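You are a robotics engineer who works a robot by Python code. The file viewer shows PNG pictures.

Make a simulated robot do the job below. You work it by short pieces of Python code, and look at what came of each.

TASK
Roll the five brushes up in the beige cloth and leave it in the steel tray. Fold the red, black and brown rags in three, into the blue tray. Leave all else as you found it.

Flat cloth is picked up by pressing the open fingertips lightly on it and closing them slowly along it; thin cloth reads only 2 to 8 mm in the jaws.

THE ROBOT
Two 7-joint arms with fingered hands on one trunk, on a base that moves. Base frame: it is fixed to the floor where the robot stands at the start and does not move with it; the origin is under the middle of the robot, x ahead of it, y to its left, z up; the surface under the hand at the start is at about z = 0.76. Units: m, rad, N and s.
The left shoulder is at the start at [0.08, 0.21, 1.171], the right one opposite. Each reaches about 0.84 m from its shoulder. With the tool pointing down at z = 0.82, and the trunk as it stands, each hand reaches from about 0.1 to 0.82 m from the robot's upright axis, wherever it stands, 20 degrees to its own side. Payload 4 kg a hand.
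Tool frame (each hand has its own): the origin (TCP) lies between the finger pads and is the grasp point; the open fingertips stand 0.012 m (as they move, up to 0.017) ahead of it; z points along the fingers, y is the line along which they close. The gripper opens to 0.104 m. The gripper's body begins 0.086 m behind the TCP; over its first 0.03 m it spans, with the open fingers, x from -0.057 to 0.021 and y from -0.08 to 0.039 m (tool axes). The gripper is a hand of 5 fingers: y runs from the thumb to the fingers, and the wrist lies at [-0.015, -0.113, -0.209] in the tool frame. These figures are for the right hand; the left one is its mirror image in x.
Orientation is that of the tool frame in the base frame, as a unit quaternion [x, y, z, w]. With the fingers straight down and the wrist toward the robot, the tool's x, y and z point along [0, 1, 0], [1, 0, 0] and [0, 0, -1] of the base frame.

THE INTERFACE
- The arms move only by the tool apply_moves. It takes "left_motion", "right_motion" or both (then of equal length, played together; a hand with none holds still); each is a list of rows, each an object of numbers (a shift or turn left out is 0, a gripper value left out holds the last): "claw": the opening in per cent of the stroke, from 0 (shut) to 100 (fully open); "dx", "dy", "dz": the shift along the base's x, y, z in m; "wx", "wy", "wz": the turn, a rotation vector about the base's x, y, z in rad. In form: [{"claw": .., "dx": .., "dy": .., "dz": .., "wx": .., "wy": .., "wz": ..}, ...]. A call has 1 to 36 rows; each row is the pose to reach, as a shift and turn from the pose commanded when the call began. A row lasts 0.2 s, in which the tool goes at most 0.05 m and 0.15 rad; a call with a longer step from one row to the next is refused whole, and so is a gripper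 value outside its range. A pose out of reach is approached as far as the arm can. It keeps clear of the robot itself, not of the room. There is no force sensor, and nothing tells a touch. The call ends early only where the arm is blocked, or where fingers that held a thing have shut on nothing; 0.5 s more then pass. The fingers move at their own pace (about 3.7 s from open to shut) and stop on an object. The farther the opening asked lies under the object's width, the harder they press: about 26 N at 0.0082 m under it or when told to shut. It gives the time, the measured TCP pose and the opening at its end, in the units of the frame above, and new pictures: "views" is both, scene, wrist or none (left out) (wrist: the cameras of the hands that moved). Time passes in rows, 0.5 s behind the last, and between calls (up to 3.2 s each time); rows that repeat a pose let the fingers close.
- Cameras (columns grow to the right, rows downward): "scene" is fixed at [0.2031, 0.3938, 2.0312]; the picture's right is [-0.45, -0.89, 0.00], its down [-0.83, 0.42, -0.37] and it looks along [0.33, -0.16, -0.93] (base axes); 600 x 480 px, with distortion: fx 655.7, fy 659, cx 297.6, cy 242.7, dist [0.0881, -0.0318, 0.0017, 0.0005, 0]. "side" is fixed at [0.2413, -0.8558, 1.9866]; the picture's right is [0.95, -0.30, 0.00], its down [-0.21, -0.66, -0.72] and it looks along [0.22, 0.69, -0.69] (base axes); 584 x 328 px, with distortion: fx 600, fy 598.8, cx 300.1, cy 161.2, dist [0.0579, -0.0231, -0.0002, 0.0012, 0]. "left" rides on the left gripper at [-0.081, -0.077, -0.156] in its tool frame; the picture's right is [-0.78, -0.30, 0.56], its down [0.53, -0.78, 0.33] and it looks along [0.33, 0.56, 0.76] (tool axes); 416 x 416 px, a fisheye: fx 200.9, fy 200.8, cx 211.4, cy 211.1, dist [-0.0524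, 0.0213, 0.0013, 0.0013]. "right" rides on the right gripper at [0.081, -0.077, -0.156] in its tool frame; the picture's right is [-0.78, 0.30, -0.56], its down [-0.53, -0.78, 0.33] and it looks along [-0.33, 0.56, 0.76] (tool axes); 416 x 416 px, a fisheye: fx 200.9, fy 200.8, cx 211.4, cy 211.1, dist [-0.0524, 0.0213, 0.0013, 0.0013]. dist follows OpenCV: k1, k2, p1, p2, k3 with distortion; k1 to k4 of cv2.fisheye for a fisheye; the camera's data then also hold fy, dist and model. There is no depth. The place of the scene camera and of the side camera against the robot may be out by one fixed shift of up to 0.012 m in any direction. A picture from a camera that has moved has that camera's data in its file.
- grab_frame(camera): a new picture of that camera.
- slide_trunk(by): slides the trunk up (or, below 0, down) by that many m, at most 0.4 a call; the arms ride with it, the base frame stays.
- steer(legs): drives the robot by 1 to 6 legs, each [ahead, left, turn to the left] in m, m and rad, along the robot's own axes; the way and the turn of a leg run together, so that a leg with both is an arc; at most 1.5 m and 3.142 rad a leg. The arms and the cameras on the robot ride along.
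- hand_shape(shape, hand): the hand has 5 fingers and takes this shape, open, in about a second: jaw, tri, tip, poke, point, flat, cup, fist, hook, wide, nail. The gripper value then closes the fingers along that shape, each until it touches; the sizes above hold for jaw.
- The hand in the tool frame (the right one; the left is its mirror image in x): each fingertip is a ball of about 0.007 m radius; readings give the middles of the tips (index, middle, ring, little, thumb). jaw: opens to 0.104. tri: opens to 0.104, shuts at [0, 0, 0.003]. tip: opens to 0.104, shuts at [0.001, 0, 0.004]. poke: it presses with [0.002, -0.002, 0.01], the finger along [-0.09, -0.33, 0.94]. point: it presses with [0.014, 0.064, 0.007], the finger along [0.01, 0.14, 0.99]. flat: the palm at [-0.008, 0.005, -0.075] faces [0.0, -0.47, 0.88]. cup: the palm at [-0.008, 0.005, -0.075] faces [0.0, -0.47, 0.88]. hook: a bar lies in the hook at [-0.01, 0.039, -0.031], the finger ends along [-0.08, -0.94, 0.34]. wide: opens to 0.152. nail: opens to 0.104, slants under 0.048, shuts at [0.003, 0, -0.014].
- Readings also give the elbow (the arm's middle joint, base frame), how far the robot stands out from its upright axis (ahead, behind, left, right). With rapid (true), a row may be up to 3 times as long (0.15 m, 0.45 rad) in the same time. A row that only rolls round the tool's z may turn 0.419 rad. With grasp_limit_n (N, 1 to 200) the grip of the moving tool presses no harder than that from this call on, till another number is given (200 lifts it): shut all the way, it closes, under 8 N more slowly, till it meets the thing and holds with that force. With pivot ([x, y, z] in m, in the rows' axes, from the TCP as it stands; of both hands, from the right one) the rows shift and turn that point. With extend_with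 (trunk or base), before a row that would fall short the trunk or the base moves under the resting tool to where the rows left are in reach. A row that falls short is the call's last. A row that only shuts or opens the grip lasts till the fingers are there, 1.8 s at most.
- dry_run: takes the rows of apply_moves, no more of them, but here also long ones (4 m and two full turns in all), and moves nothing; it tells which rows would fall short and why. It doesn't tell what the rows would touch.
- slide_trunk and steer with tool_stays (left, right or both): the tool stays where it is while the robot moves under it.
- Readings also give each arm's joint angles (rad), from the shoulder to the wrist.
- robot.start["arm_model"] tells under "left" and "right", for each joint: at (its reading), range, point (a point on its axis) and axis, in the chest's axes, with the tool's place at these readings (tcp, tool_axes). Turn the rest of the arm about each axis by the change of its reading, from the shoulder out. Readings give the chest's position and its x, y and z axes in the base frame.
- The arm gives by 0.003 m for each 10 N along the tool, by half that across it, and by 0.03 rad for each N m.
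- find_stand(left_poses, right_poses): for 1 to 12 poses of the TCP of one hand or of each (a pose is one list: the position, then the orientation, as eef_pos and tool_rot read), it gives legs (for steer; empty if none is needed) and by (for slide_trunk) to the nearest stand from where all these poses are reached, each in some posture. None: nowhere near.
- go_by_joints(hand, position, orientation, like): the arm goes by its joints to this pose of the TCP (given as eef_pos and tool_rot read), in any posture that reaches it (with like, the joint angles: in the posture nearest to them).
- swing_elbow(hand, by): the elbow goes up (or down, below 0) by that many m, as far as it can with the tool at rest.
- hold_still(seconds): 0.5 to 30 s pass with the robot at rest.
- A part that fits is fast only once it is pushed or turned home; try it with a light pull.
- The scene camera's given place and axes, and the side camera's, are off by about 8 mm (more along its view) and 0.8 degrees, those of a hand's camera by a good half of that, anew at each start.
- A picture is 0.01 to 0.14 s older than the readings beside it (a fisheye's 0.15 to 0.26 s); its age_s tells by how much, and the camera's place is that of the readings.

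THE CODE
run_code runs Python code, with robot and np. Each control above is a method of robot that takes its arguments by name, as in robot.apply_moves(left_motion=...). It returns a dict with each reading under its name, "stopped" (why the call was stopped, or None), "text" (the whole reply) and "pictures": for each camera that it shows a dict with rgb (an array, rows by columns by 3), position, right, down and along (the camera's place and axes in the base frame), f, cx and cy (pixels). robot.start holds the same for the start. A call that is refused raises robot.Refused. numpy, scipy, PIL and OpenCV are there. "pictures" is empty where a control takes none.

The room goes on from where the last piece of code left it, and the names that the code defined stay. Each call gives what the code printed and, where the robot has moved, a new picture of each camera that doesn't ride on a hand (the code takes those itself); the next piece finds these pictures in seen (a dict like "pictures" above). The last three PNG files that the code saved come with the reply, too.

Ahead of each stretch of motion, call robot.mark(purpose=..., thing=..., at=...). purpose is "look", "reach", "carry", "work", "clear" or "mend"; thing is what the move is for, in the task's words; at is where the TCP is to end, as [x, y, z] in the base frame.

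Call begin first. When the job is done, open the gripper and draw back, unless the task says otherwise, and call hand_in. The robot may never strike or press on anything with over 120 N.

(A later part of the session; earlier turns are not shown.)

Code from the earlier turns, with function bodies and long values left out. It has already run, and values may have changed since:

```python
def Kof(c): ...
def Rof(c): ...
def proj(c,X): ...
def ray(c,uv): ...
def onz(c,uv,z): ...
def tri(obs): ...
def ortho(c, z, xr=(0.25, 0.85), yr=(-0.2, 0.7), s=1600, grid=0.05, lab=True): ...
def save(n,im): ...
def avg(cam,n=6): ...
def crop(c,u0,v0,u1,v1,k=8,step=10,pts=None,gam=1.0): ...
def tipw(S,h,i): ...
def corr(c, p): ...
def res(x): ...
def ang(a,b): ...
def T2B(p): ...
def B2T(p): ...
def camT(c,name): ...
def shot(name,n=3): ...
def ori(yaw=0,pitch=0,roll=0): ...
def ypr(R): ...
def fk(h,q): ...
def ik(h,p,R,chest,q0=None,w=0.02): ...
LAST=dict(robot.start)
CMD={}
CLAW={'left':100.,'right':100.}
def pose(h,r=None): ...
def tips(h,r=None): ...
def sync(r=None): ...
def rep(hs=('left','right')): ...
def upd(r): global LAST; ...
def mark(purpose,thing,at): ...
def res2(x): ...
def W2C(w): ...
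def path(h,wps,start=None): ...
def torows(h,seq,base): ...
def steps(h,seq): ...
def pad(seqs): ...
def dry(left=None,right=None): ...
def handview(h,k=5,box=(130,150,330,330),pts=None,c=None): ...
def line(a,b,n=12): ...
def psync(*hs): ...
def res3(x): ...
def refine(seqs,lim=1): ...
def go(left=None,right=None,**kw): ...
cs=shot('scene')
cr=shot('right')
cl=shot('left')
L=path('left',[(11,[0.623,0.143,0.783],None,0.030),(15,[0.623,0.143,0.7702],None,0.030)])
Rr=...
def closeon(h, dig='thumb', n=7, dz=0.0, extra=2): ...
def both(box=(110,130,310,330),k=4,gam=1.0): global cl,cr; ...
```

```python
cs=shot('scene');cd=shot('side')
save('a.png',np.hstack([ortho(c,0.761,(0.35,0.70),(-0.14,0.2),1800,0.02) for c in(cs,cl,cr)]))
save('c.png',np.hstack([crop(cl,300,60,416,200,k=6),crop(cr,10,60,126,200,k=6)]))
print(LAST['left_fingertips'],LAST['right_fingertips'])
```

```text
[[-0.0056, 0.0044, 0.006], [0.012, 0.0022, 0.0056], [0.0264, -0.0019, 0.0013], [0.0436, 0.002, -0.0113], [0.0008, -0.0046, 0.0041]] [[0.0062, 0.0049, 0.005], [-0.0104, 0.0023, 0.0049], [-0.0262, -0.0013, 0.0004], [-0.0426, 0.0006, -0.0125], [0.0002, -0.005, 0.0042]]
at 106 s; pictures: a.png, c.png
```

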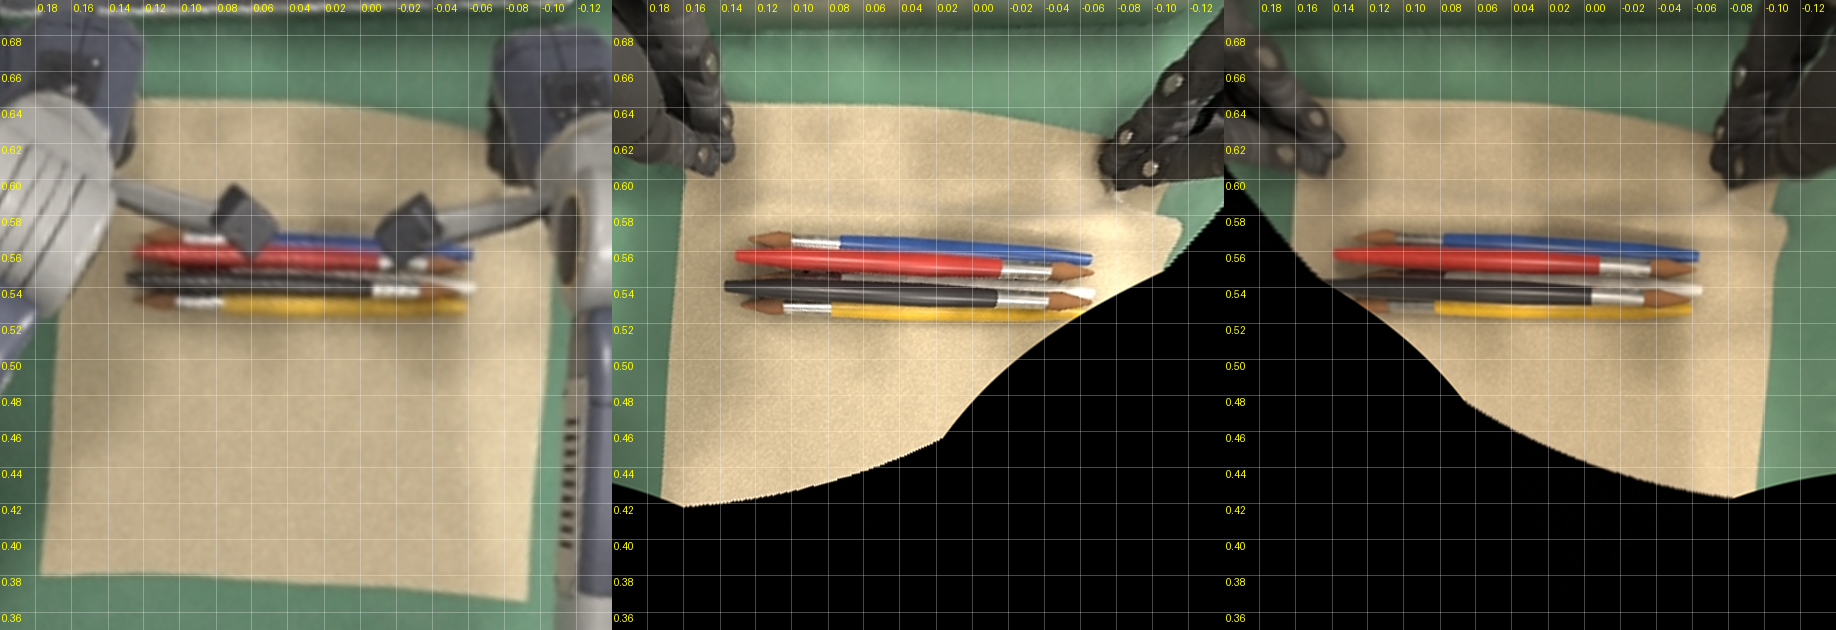

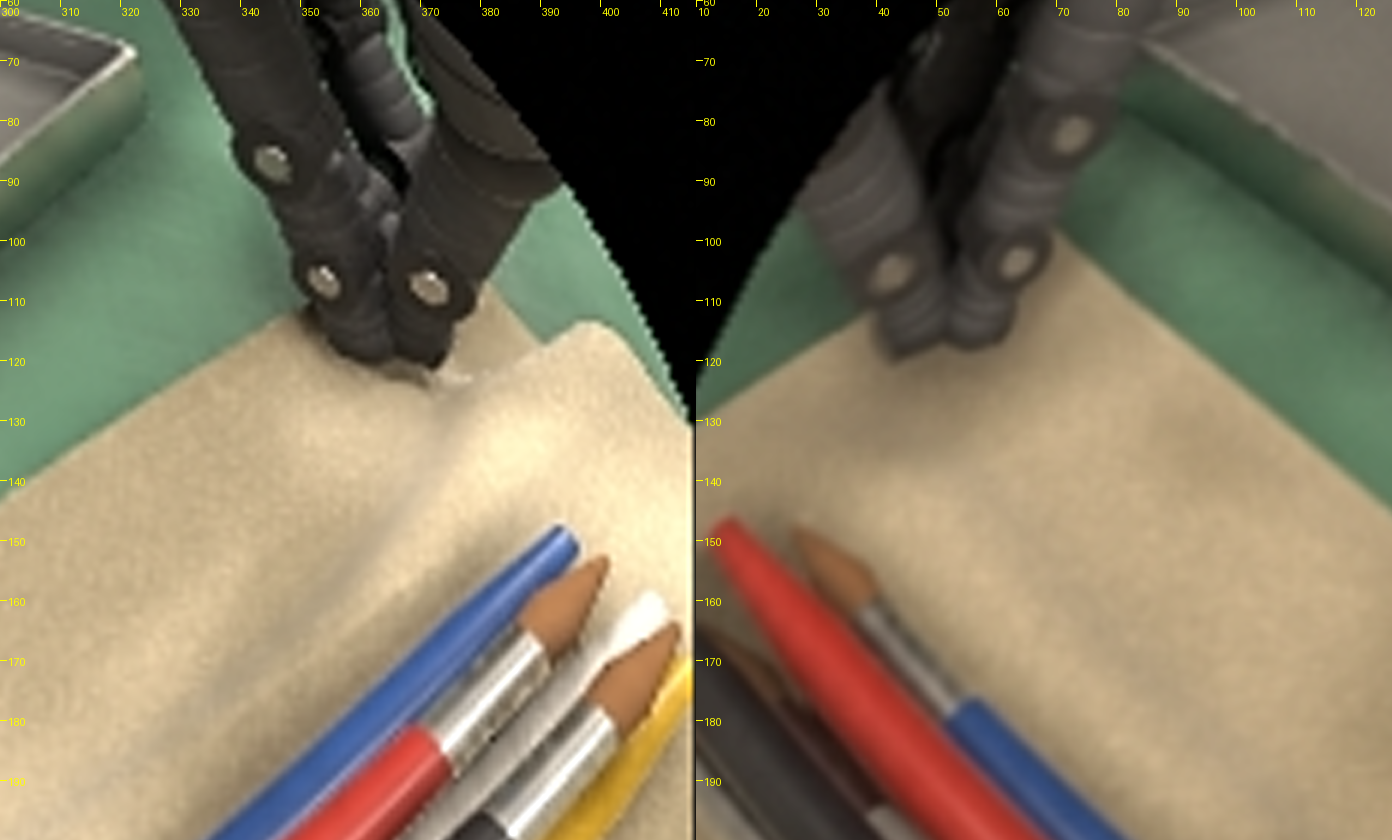

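```python
mark('mend','beige cloth, far edge',[0.584,-0.083,0.785])
L=path('left',[(3,[0.609,0.145,0.781],None,0.006),(9,[0.606,0.146,0.781],(-6,-2),0.046)])
Rr=path('right',[(3,[0.601,-0.082,0.786],None,0.006),(9,[0.584,-0.084,0.787],(3,-2),0.046)])
go(L,Rr)
cs=shot('scene');save('b.png',both((60,110,300,330)))
save('a.png',np.hstack([ortho(c,0.761,(0.50,0.70),(-0.14,0.2),1800,0.02) for c in(cs,cl,cr)]))
```

```text
left [0.607  0.1451 0.7812] ypr [-6.3 -1.9  0.1] w 0.0437 err [ 1.  -0.9  0.2] q [ 0.63  0.54 -1.13  1.55  0.2  -1.16  0.48] elb [0.25 0.33 0.91]
right [ 0.5841 -0.084   0.787 ] ypr [ 2.8 -2.1  0.1] w 0.0456 err [ 0.1  0.  -0. ] q [-0.84  0.35  0.75  1.63 -0.24 -1.2  -0.01] elb [ 0.18 -0.11  0.88]
wall 10s clock 108.3
at 108 s; pictures: scene, side, b.png, a.png
```

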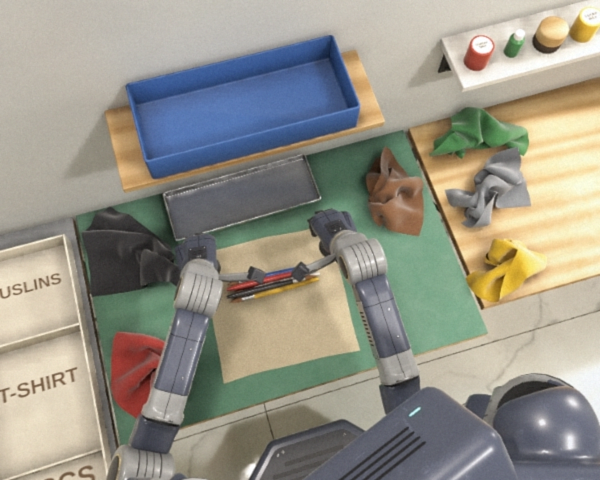

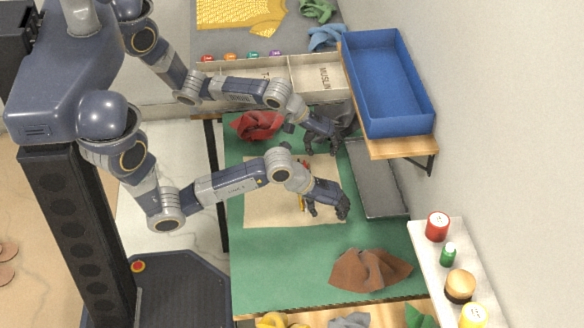

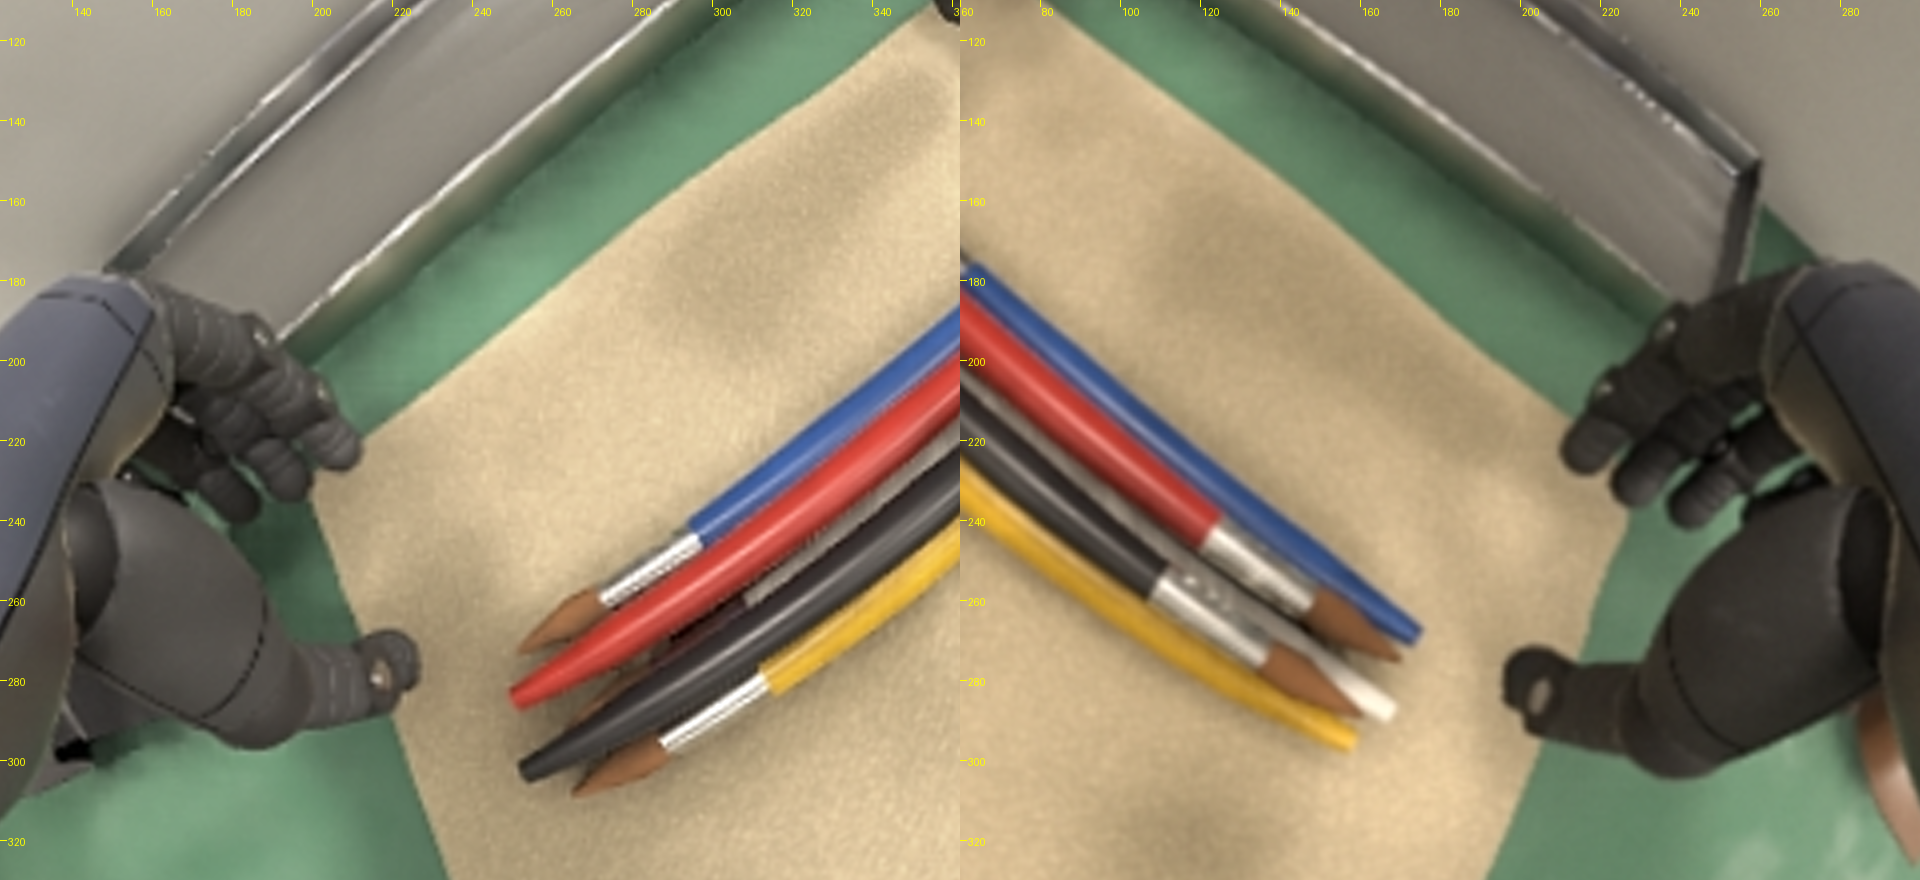

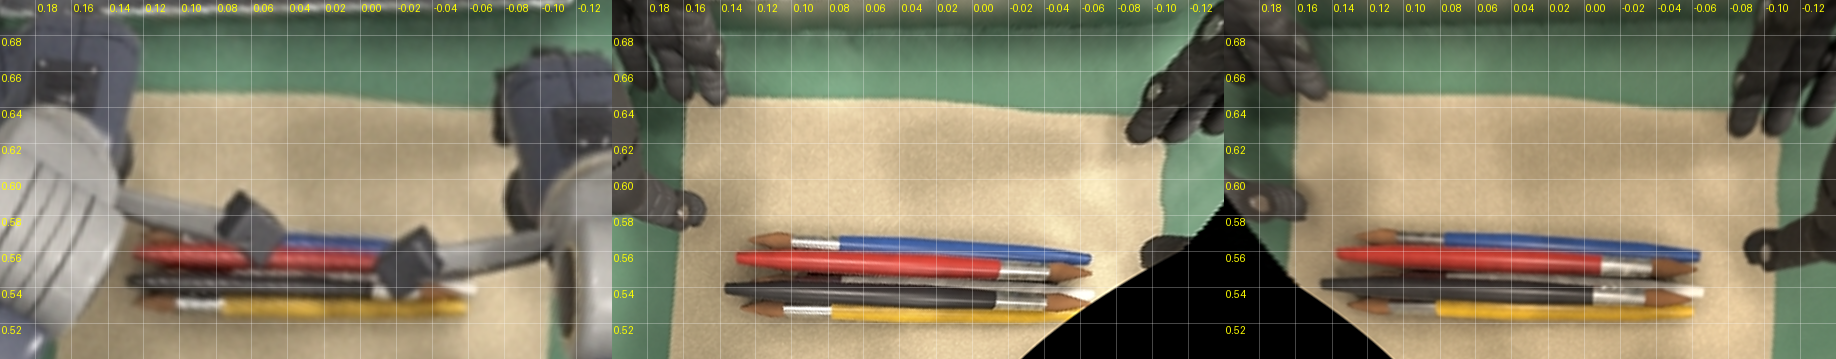

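```python
mark('reach','beige cloth, far edge',[0.597,-0.084,0.768])
go(path('left',[(5,[0.607,0.144,0.7675],None,0.046)]),path('right',[(5,[0.597,-0.083,0.7685],None,0.046)]))
print(tips('left')[[0,1,4]],tips('right')[[0,1,4]])
def closeto(h,w1,dig='thumb',n=7,dz=0.0):
    p,R=CMD[h];w=CLAW[h]*0.104/100;y=R.apply([0,1,0]);y[2]=0;y/=np.linalg.norm(y)
    s={'thumb':-1,'fingers':1,'mid':0}[dig];out=[]
    for i in range(1,n+1):
        f=i/n
        out.append((p+s*y*(w-w1)/2*f+[0,0,dz*f+1e-4*(i%2)],R,W2C(w+(w1-w)*f)))
    return out
go(closeto('left',0.02),closeto('right',0.02))
print(tips('left')[[0,1,4]],tips('right')[[0,1,4]])
save('b.png',both((20,60,300,330),k=3))
```

```text
left [0.6068 0.1433 0.7718] ypr [-5.9 -1.9  0. ] w 0.0446 err [-0.2 -0.7  4.3] q [ 0.62  0.53 -1.13  1.52  0.18 -1.14  0.49] elb [0.24 0.33 0.91]
right [ 0.5961 -0.0823  0.7728] ypr [ 2.8 -1.9  0.2] w 0.0477 err [-0.9  0.7  4.3] q [-0.84  0.39  0.79  1.54 -0.26 -1.13 -0.04] elb [ 0.19 -0.1   0.89]
wall 6s clock 109.6
[[0.6358 0.1339 0.7688]
 [0.6379 0.1514 0.7687]
 [0.5754 0.1461 0.7676]] [[ 0.6265 -0.0739  0.7702]
 [ 0.6267 -0.0915  0.7692]
 [ 0.5627 -0.0852  0.7684]]
left [0.5944 0.1448 0.7693] ypr [-5.7 -2.1  0.1] w 0.0155 err [ 0.4 -0.6  1.7] q [ 0.67  0.48 -1.15  1.57  0.14 -1.14  0.47] elb [0.23 0.33 0.9 ]
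right [ 0.5841 -0.0839  0.7702] ypr [ 2.8 -2.3  0.2] w 0.0161 err [ 0.  -0.2  1.6] q [-0.87  0.33  0.79  1.59 -0.24 -1.14 -0.  ] elb [ 0.18 -0.11  0.88]
wall 17s clock 111.5
[[0.6043 0.1385 0.7683]
 [0.6097 0.1543 0.7665]
 [0.5887 0.145  0.7691]] [[ 0.5947 -0.0779  0.7677]
 [ 0.5973 -0.0942  0.768 ]
 [ 0.5756 -0.0833  0.7705]]
at 112 s; pictures: scene, side, b.png
```

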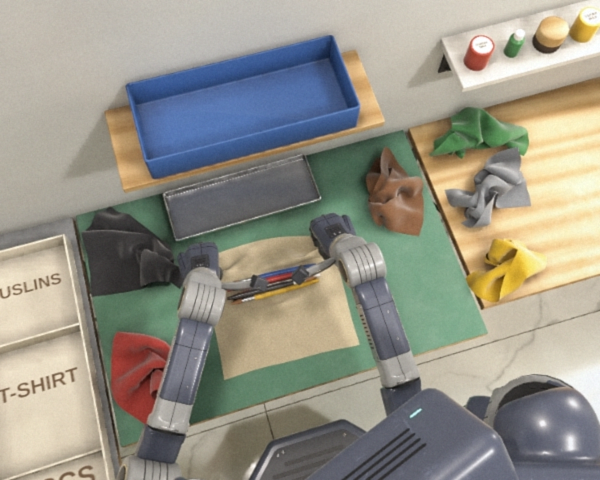

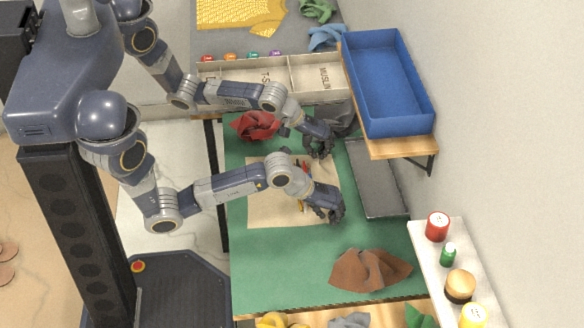

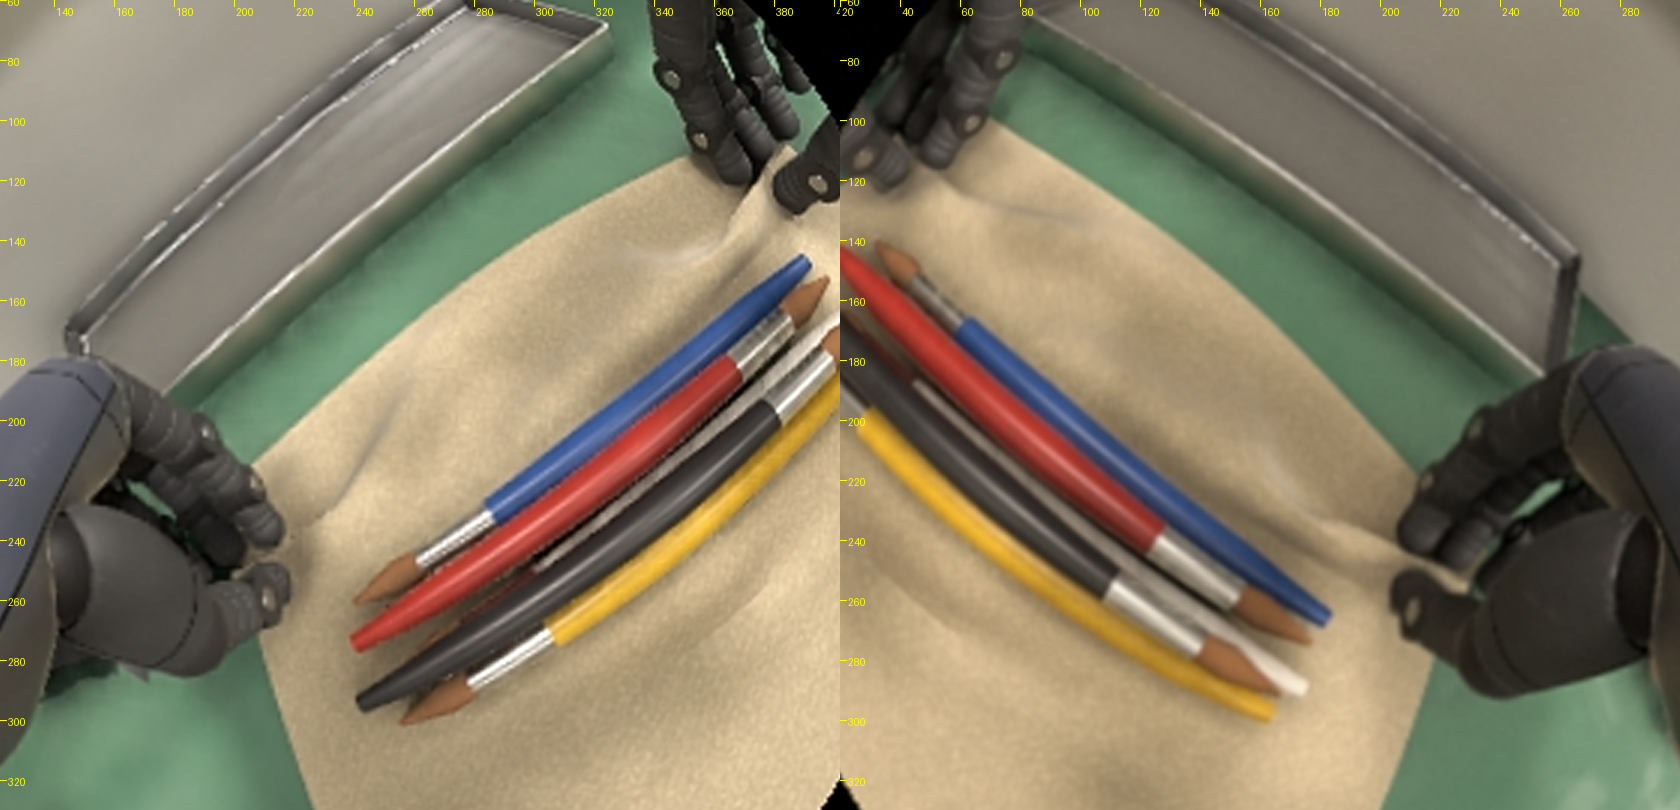

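```python
mark('reach','beige cloth, far edge',[0.58,-0.084,0.769])
go(closeto('left',0.0,'mid',4,0.0015)+[],closeto('right',0.0,'mid',4,0.0015))
print(tips('left')[[0,1,4]],tips('right')[[0,1,4]])
b=both((150,190,260,300),k=6)
save('b.png',np.vstack([b,np.hstack([crop(cl,306,70,416,180,k=6),crop(cr,6,70,116,180,k=6)])]))
cs=shot('scene')
save('a.png',np.hstack([ortho(c,0.761,(0.35,0.70),(-0.14,0.2),1800,0.02) for c in(cs,cl,cr)]))
```

```text
left [0.5939 0.1446 0.7699] ypr [-5.7 -1.9  0.1] w 0.0077 err [-0.2 -0.8  0.8] q [ 0.66  0.48 -1.15  1.58  0.14 -1.15  0.47] elb [0.23 0.33 0.9 ]
right [ 0.584  -0.0839  0.7708] ypr [ 2.8 -2.1  0.1] w 0.0065 err [-0.1 -0.2  0.7] q [-0.87  0.34  0.79  1.59 -0.24 -1.14 -0.01] elb [ 0.18 -0.11  0.88]
wall 16s clock 113.5
[[0.6025 0.1368 0.7672]
 [0.6024 0.155  0.7678]
 [0.5923 0.1447 0.7695]] [[ 0.5935 -0.0772  0.7689]
 [ 0.5908 -0.094   0.7689]
 [ 0.5818 -0.0832  0.7705]]
at 113 s; pictures: scene, side, b.png, a.png
```

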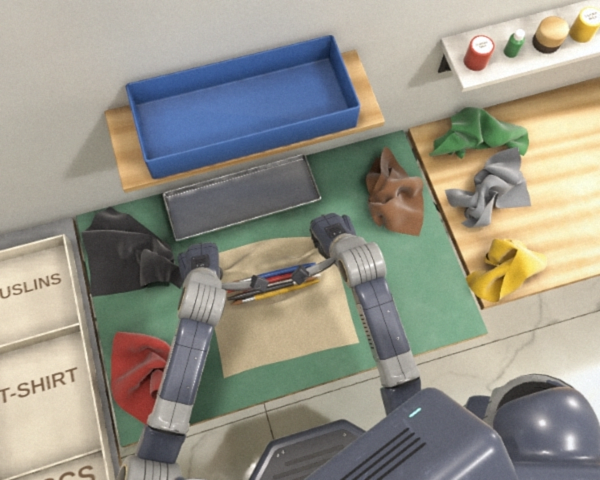

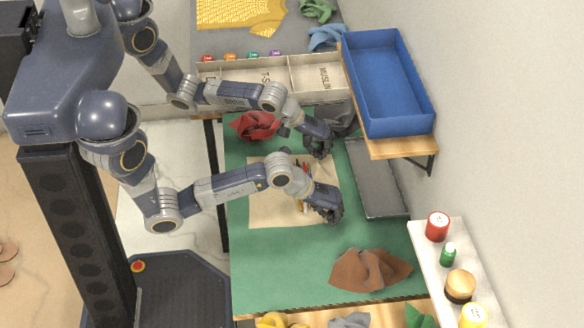

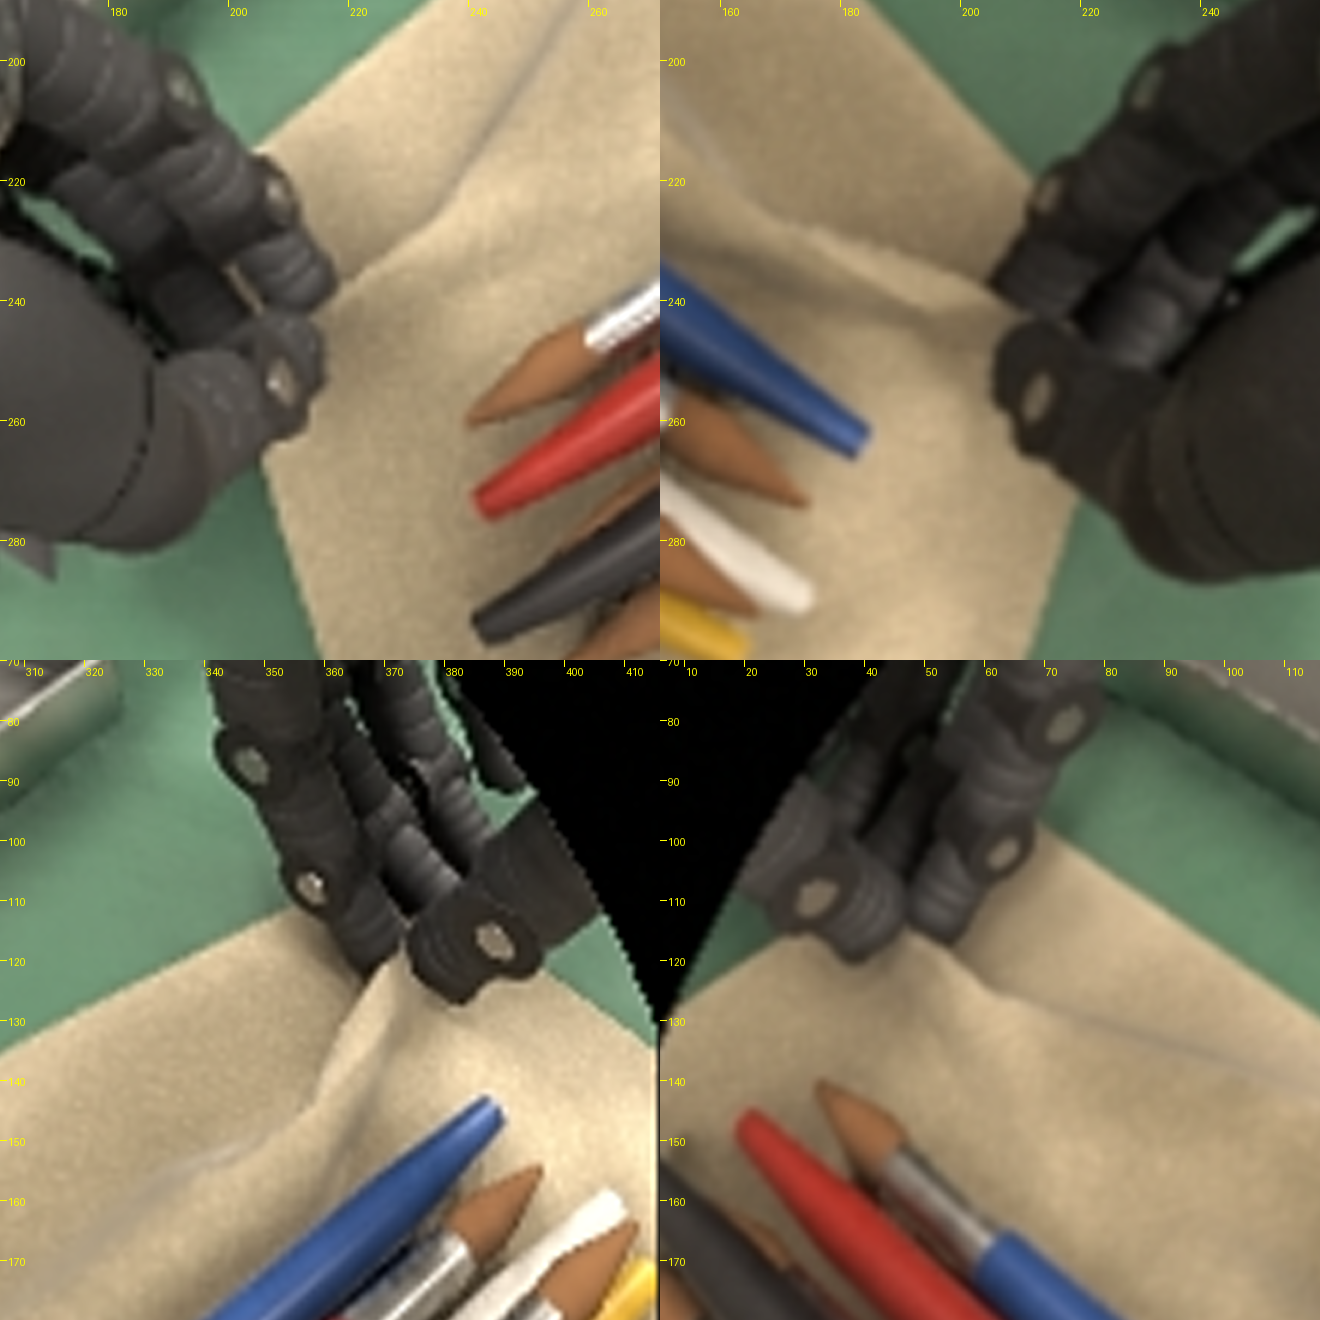

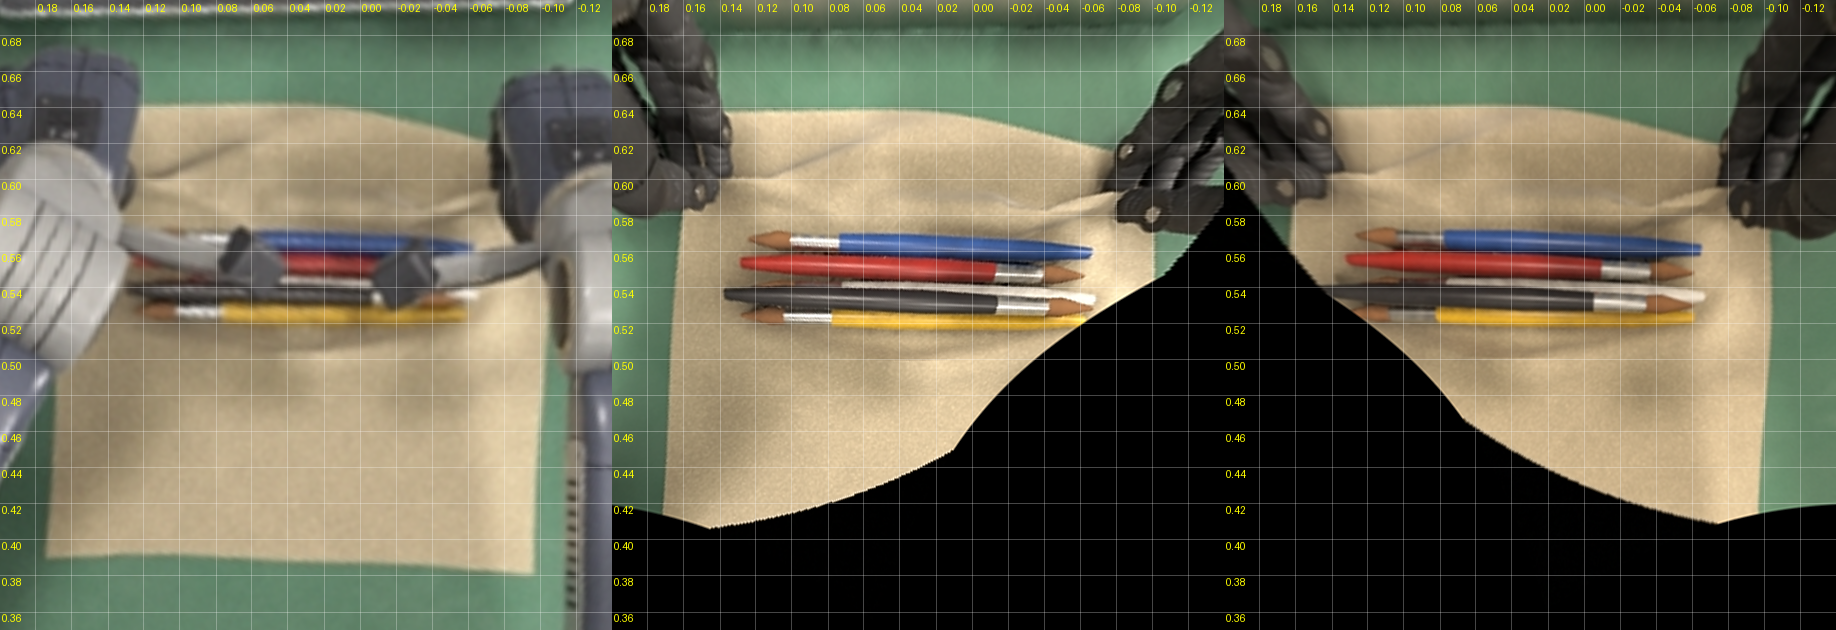

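```python
mark('work','roll the brushes in the beige cloth',[0.577,-0.084,0.792])
go(path('left',[(6,[0.586,0.146,0.793],(-6,-12),None)]),path('right',[(6,[0.577,-0.085,0.792],(3,-12),None)]))
save('b.png',both((6,60,290,330),k=3))
cd=shot('side');save('a.png',crop(cd,270,120,380,240,k=7))
```

```text
left [0.586  0.146  0.7931] ypr [ -6.  -11.9  -0. ] w 0.0019 err [-0.   0.   0.1] q [ 0.85  0.31 -1.24  1.73 -0.01 -1.02  0.41] elb [0.18 0.31 0.88]
right [ 0.5768 -0.085   0.7914] ypr [  2.7 -11.8   0.2] w 0.0009 err [-0.2  0.  -0.6] q [-0.96  0.17  0.77  1.73 -0.22 -1.    0.12] elb [ 0.14 -0.15  0.87]
wall 60s clock 115.9
at 118 s; pictures: scene, side, b.png, a.png
```

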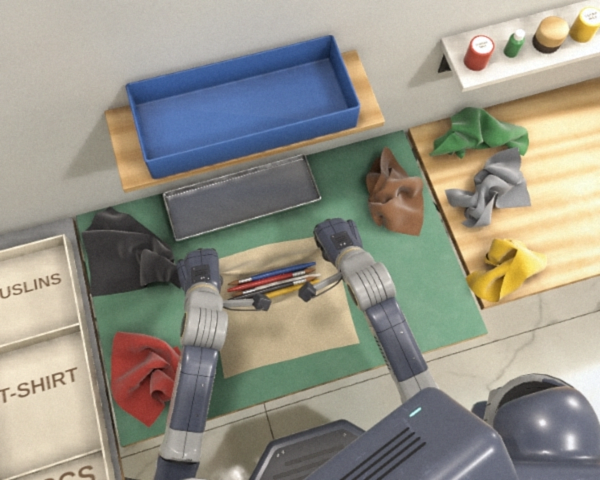

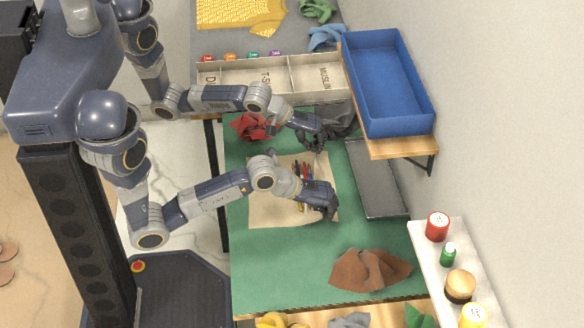

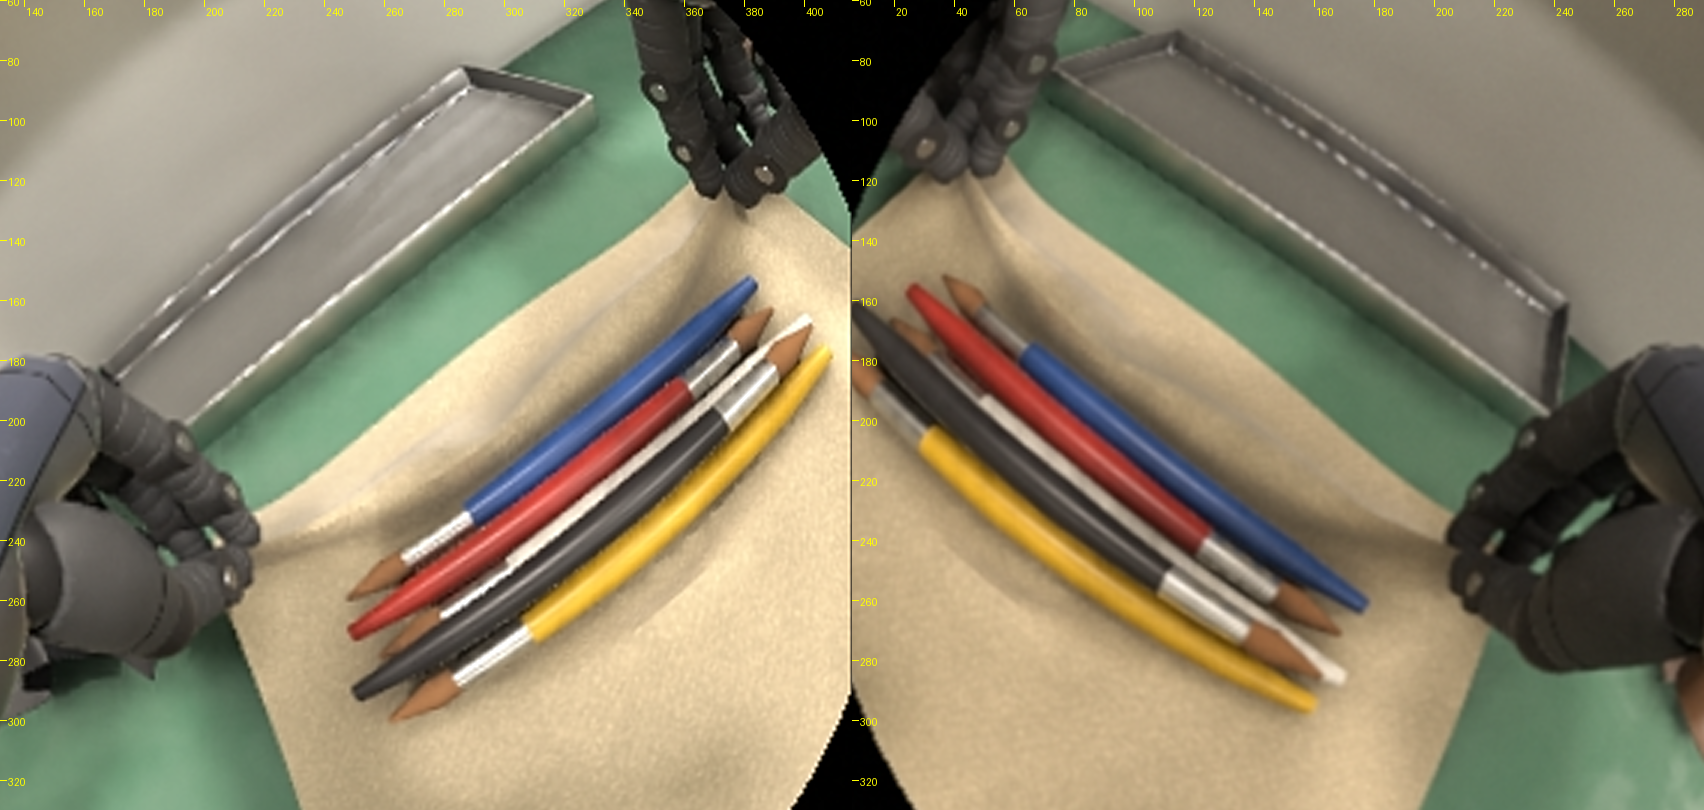

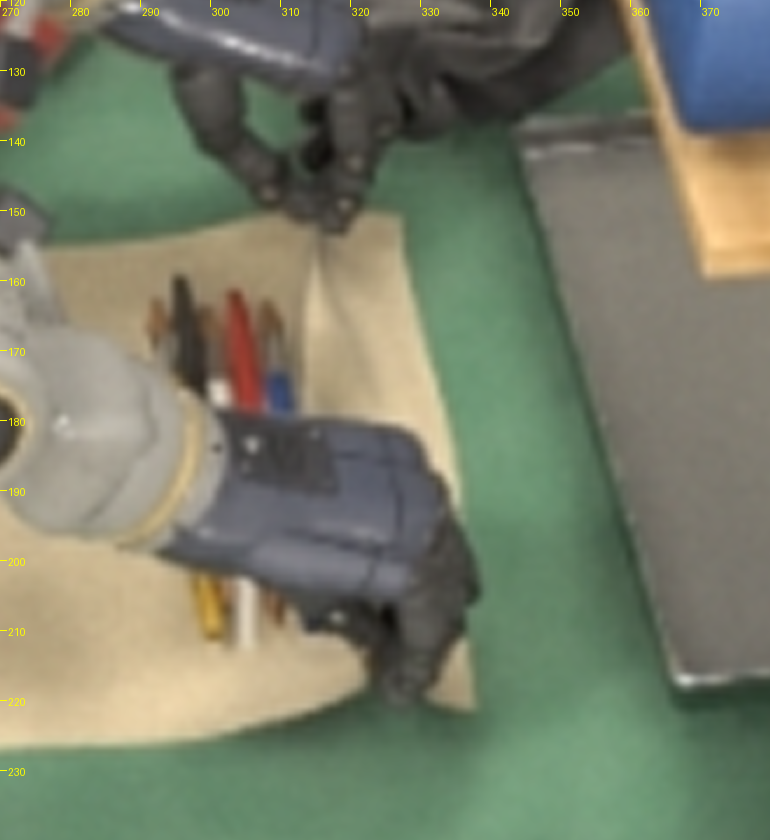

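```python
mark('work','roll the brushes in the beige cloth',[0.54,-0.085,0.805])
go(path('left',[(4,[0.568,0.146,0.805],(-6,-20),None),(8,[0.546,0.146,0.807],(-6,-28),None)]),path('right',[(4,[0.560,-0.085,0.804],(3,-20),None),(8,[0.538,-0.086,0.806],(3,-28),None)]))
save('b.png',both((6,80,290,350),k=3))
cd=shot('side');save('a.png',crop(cd,260,120,370,240,k=7))
```

```text
left [0.5459 0.1457 0.8068] ypr [ -6.1 -27.6  -0. ] w 0.0019 err [-0.1 -0.3 -0.2] q [ 0.97 -0.36 -0.92  1.89  0.07 -0.57 -0.39] elb [0.05 0.15 0.89]
right [ 0.5384 -0.0856  0.8058] ypr [  2.7 -28.1   0.1] w 0.0009 err [ 0.4  0.4 -0.2] q [-1.07 -0.22  0.58  1.88 -0.53 -0.71  0.73] elb [ 0.08 -0.25  0.88]
wall 64s clock 120.5
at 121 s; pictures: scene, side, b.png, a.png
```

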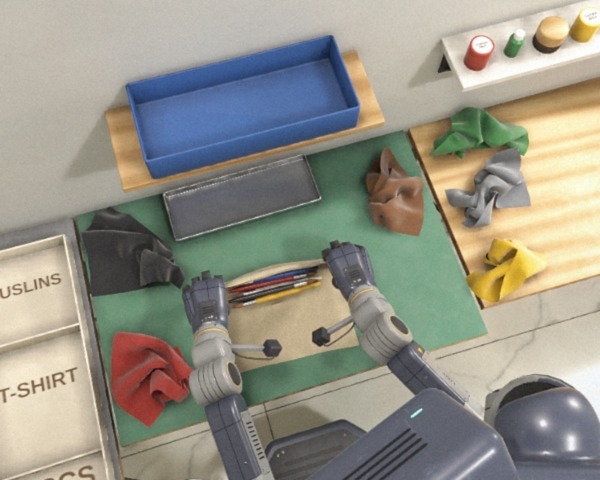

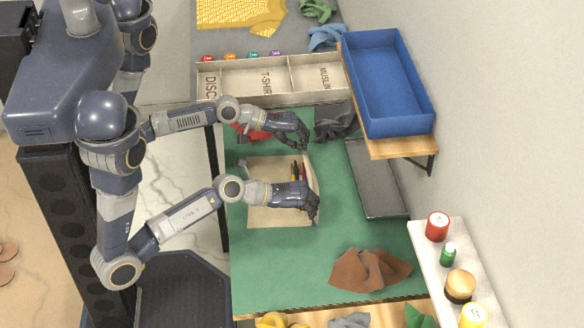

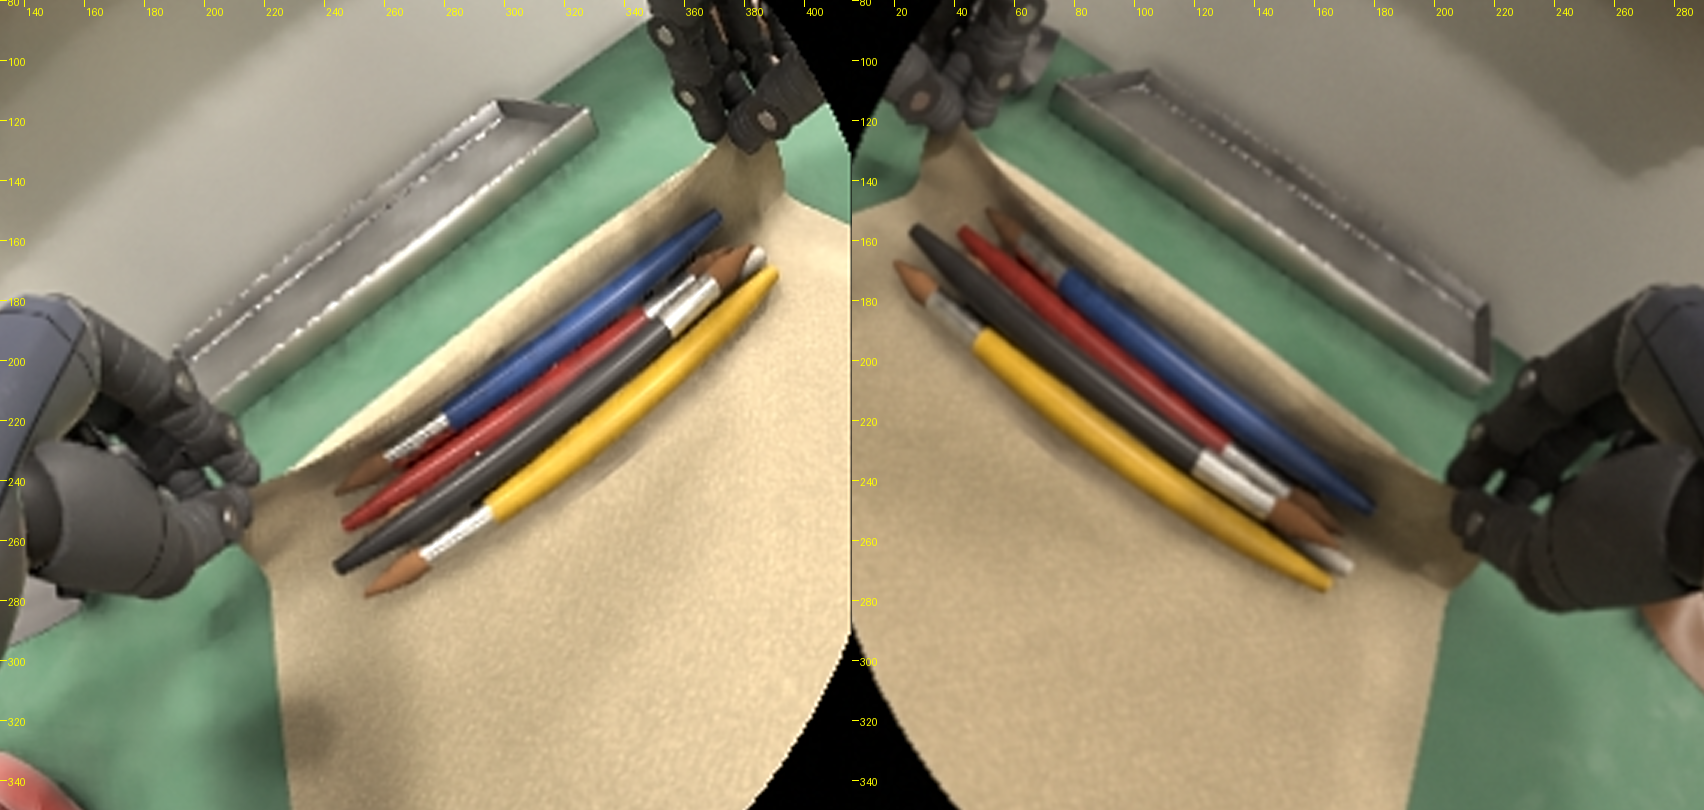

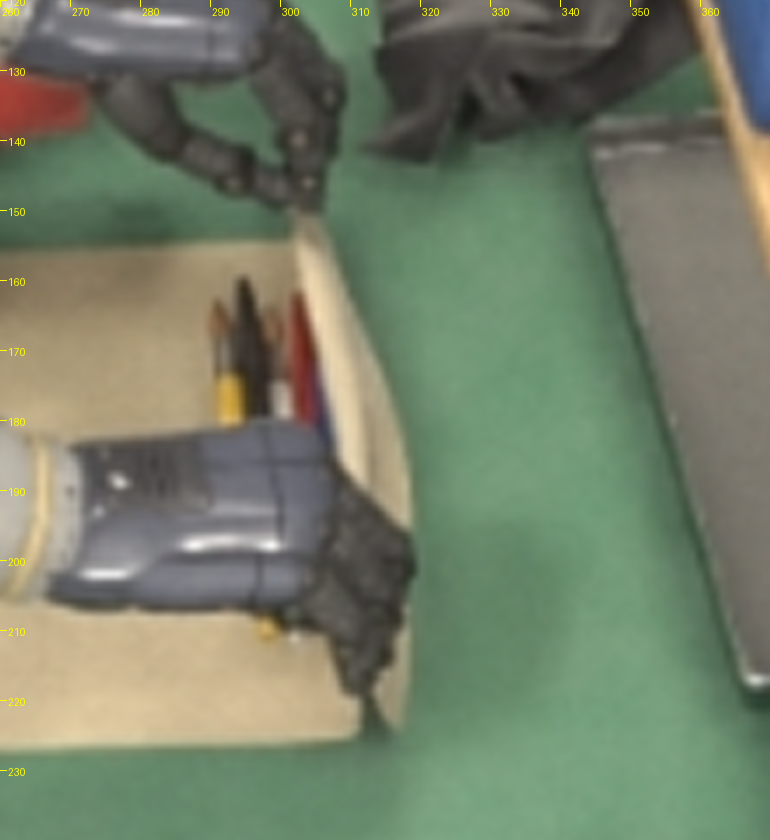

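```python
mark('mend','beige cloth, far edge',[0.584,-0.084,0.776])
L=path('left',[(4,[0.570,0.146,0.805],(-6,-19),None),(8,[0.590,0.146,0.792],(-6,-8),None),(12,[0.595,0.146,0.7765],(-6,1),None),(13,None,None,0.012),(16,[0.603,0.146,0.789],None,0.028)])
Rr=path('right',[(4,[0.562,-0.085,0.804],(3,-19),None),(8,[0.581,-0.085,0.791],(3,-8),None),(12,[0.585,-0.085,0.777],(3,1),None),(13,None,None,0.012),(16,[0.595,-0.085,0.789],None,0.028)])
go(L,Rr)
save('b.png',both((6,80,290,350),k=3))
cs=shot('scene')
save('a.png',np.hstack([ortho(c,0.761,(0.35,0.70),(-0.14,0.2),1800,0.02) for c in(cs,cl,cr)]))
```

```text
left [0.6031 0.1462 0.7887] ypr [-5.9  1.1  0. ] w 0.0248 err [ 0.1  0.2 -0.3] q [ 0.51  0.51 -0.93  1.55  0.18 -1.26  0.39] elb [0.25 0.31 0.9 ]
right [ 0.5958 -0.0847  0.7883] ypr [ 3.   1.  -0.2] w 0.0264 err [ 0.8  0.3 -0.7] q [-0.84  0.46  0.81  1.56 -0.29 -1.24 -0.09] elb [ 0.2  -0.09  0.89]
wall 126s clock 125.6
at 126 s; pictures: scene, side, b.png, a.png
```

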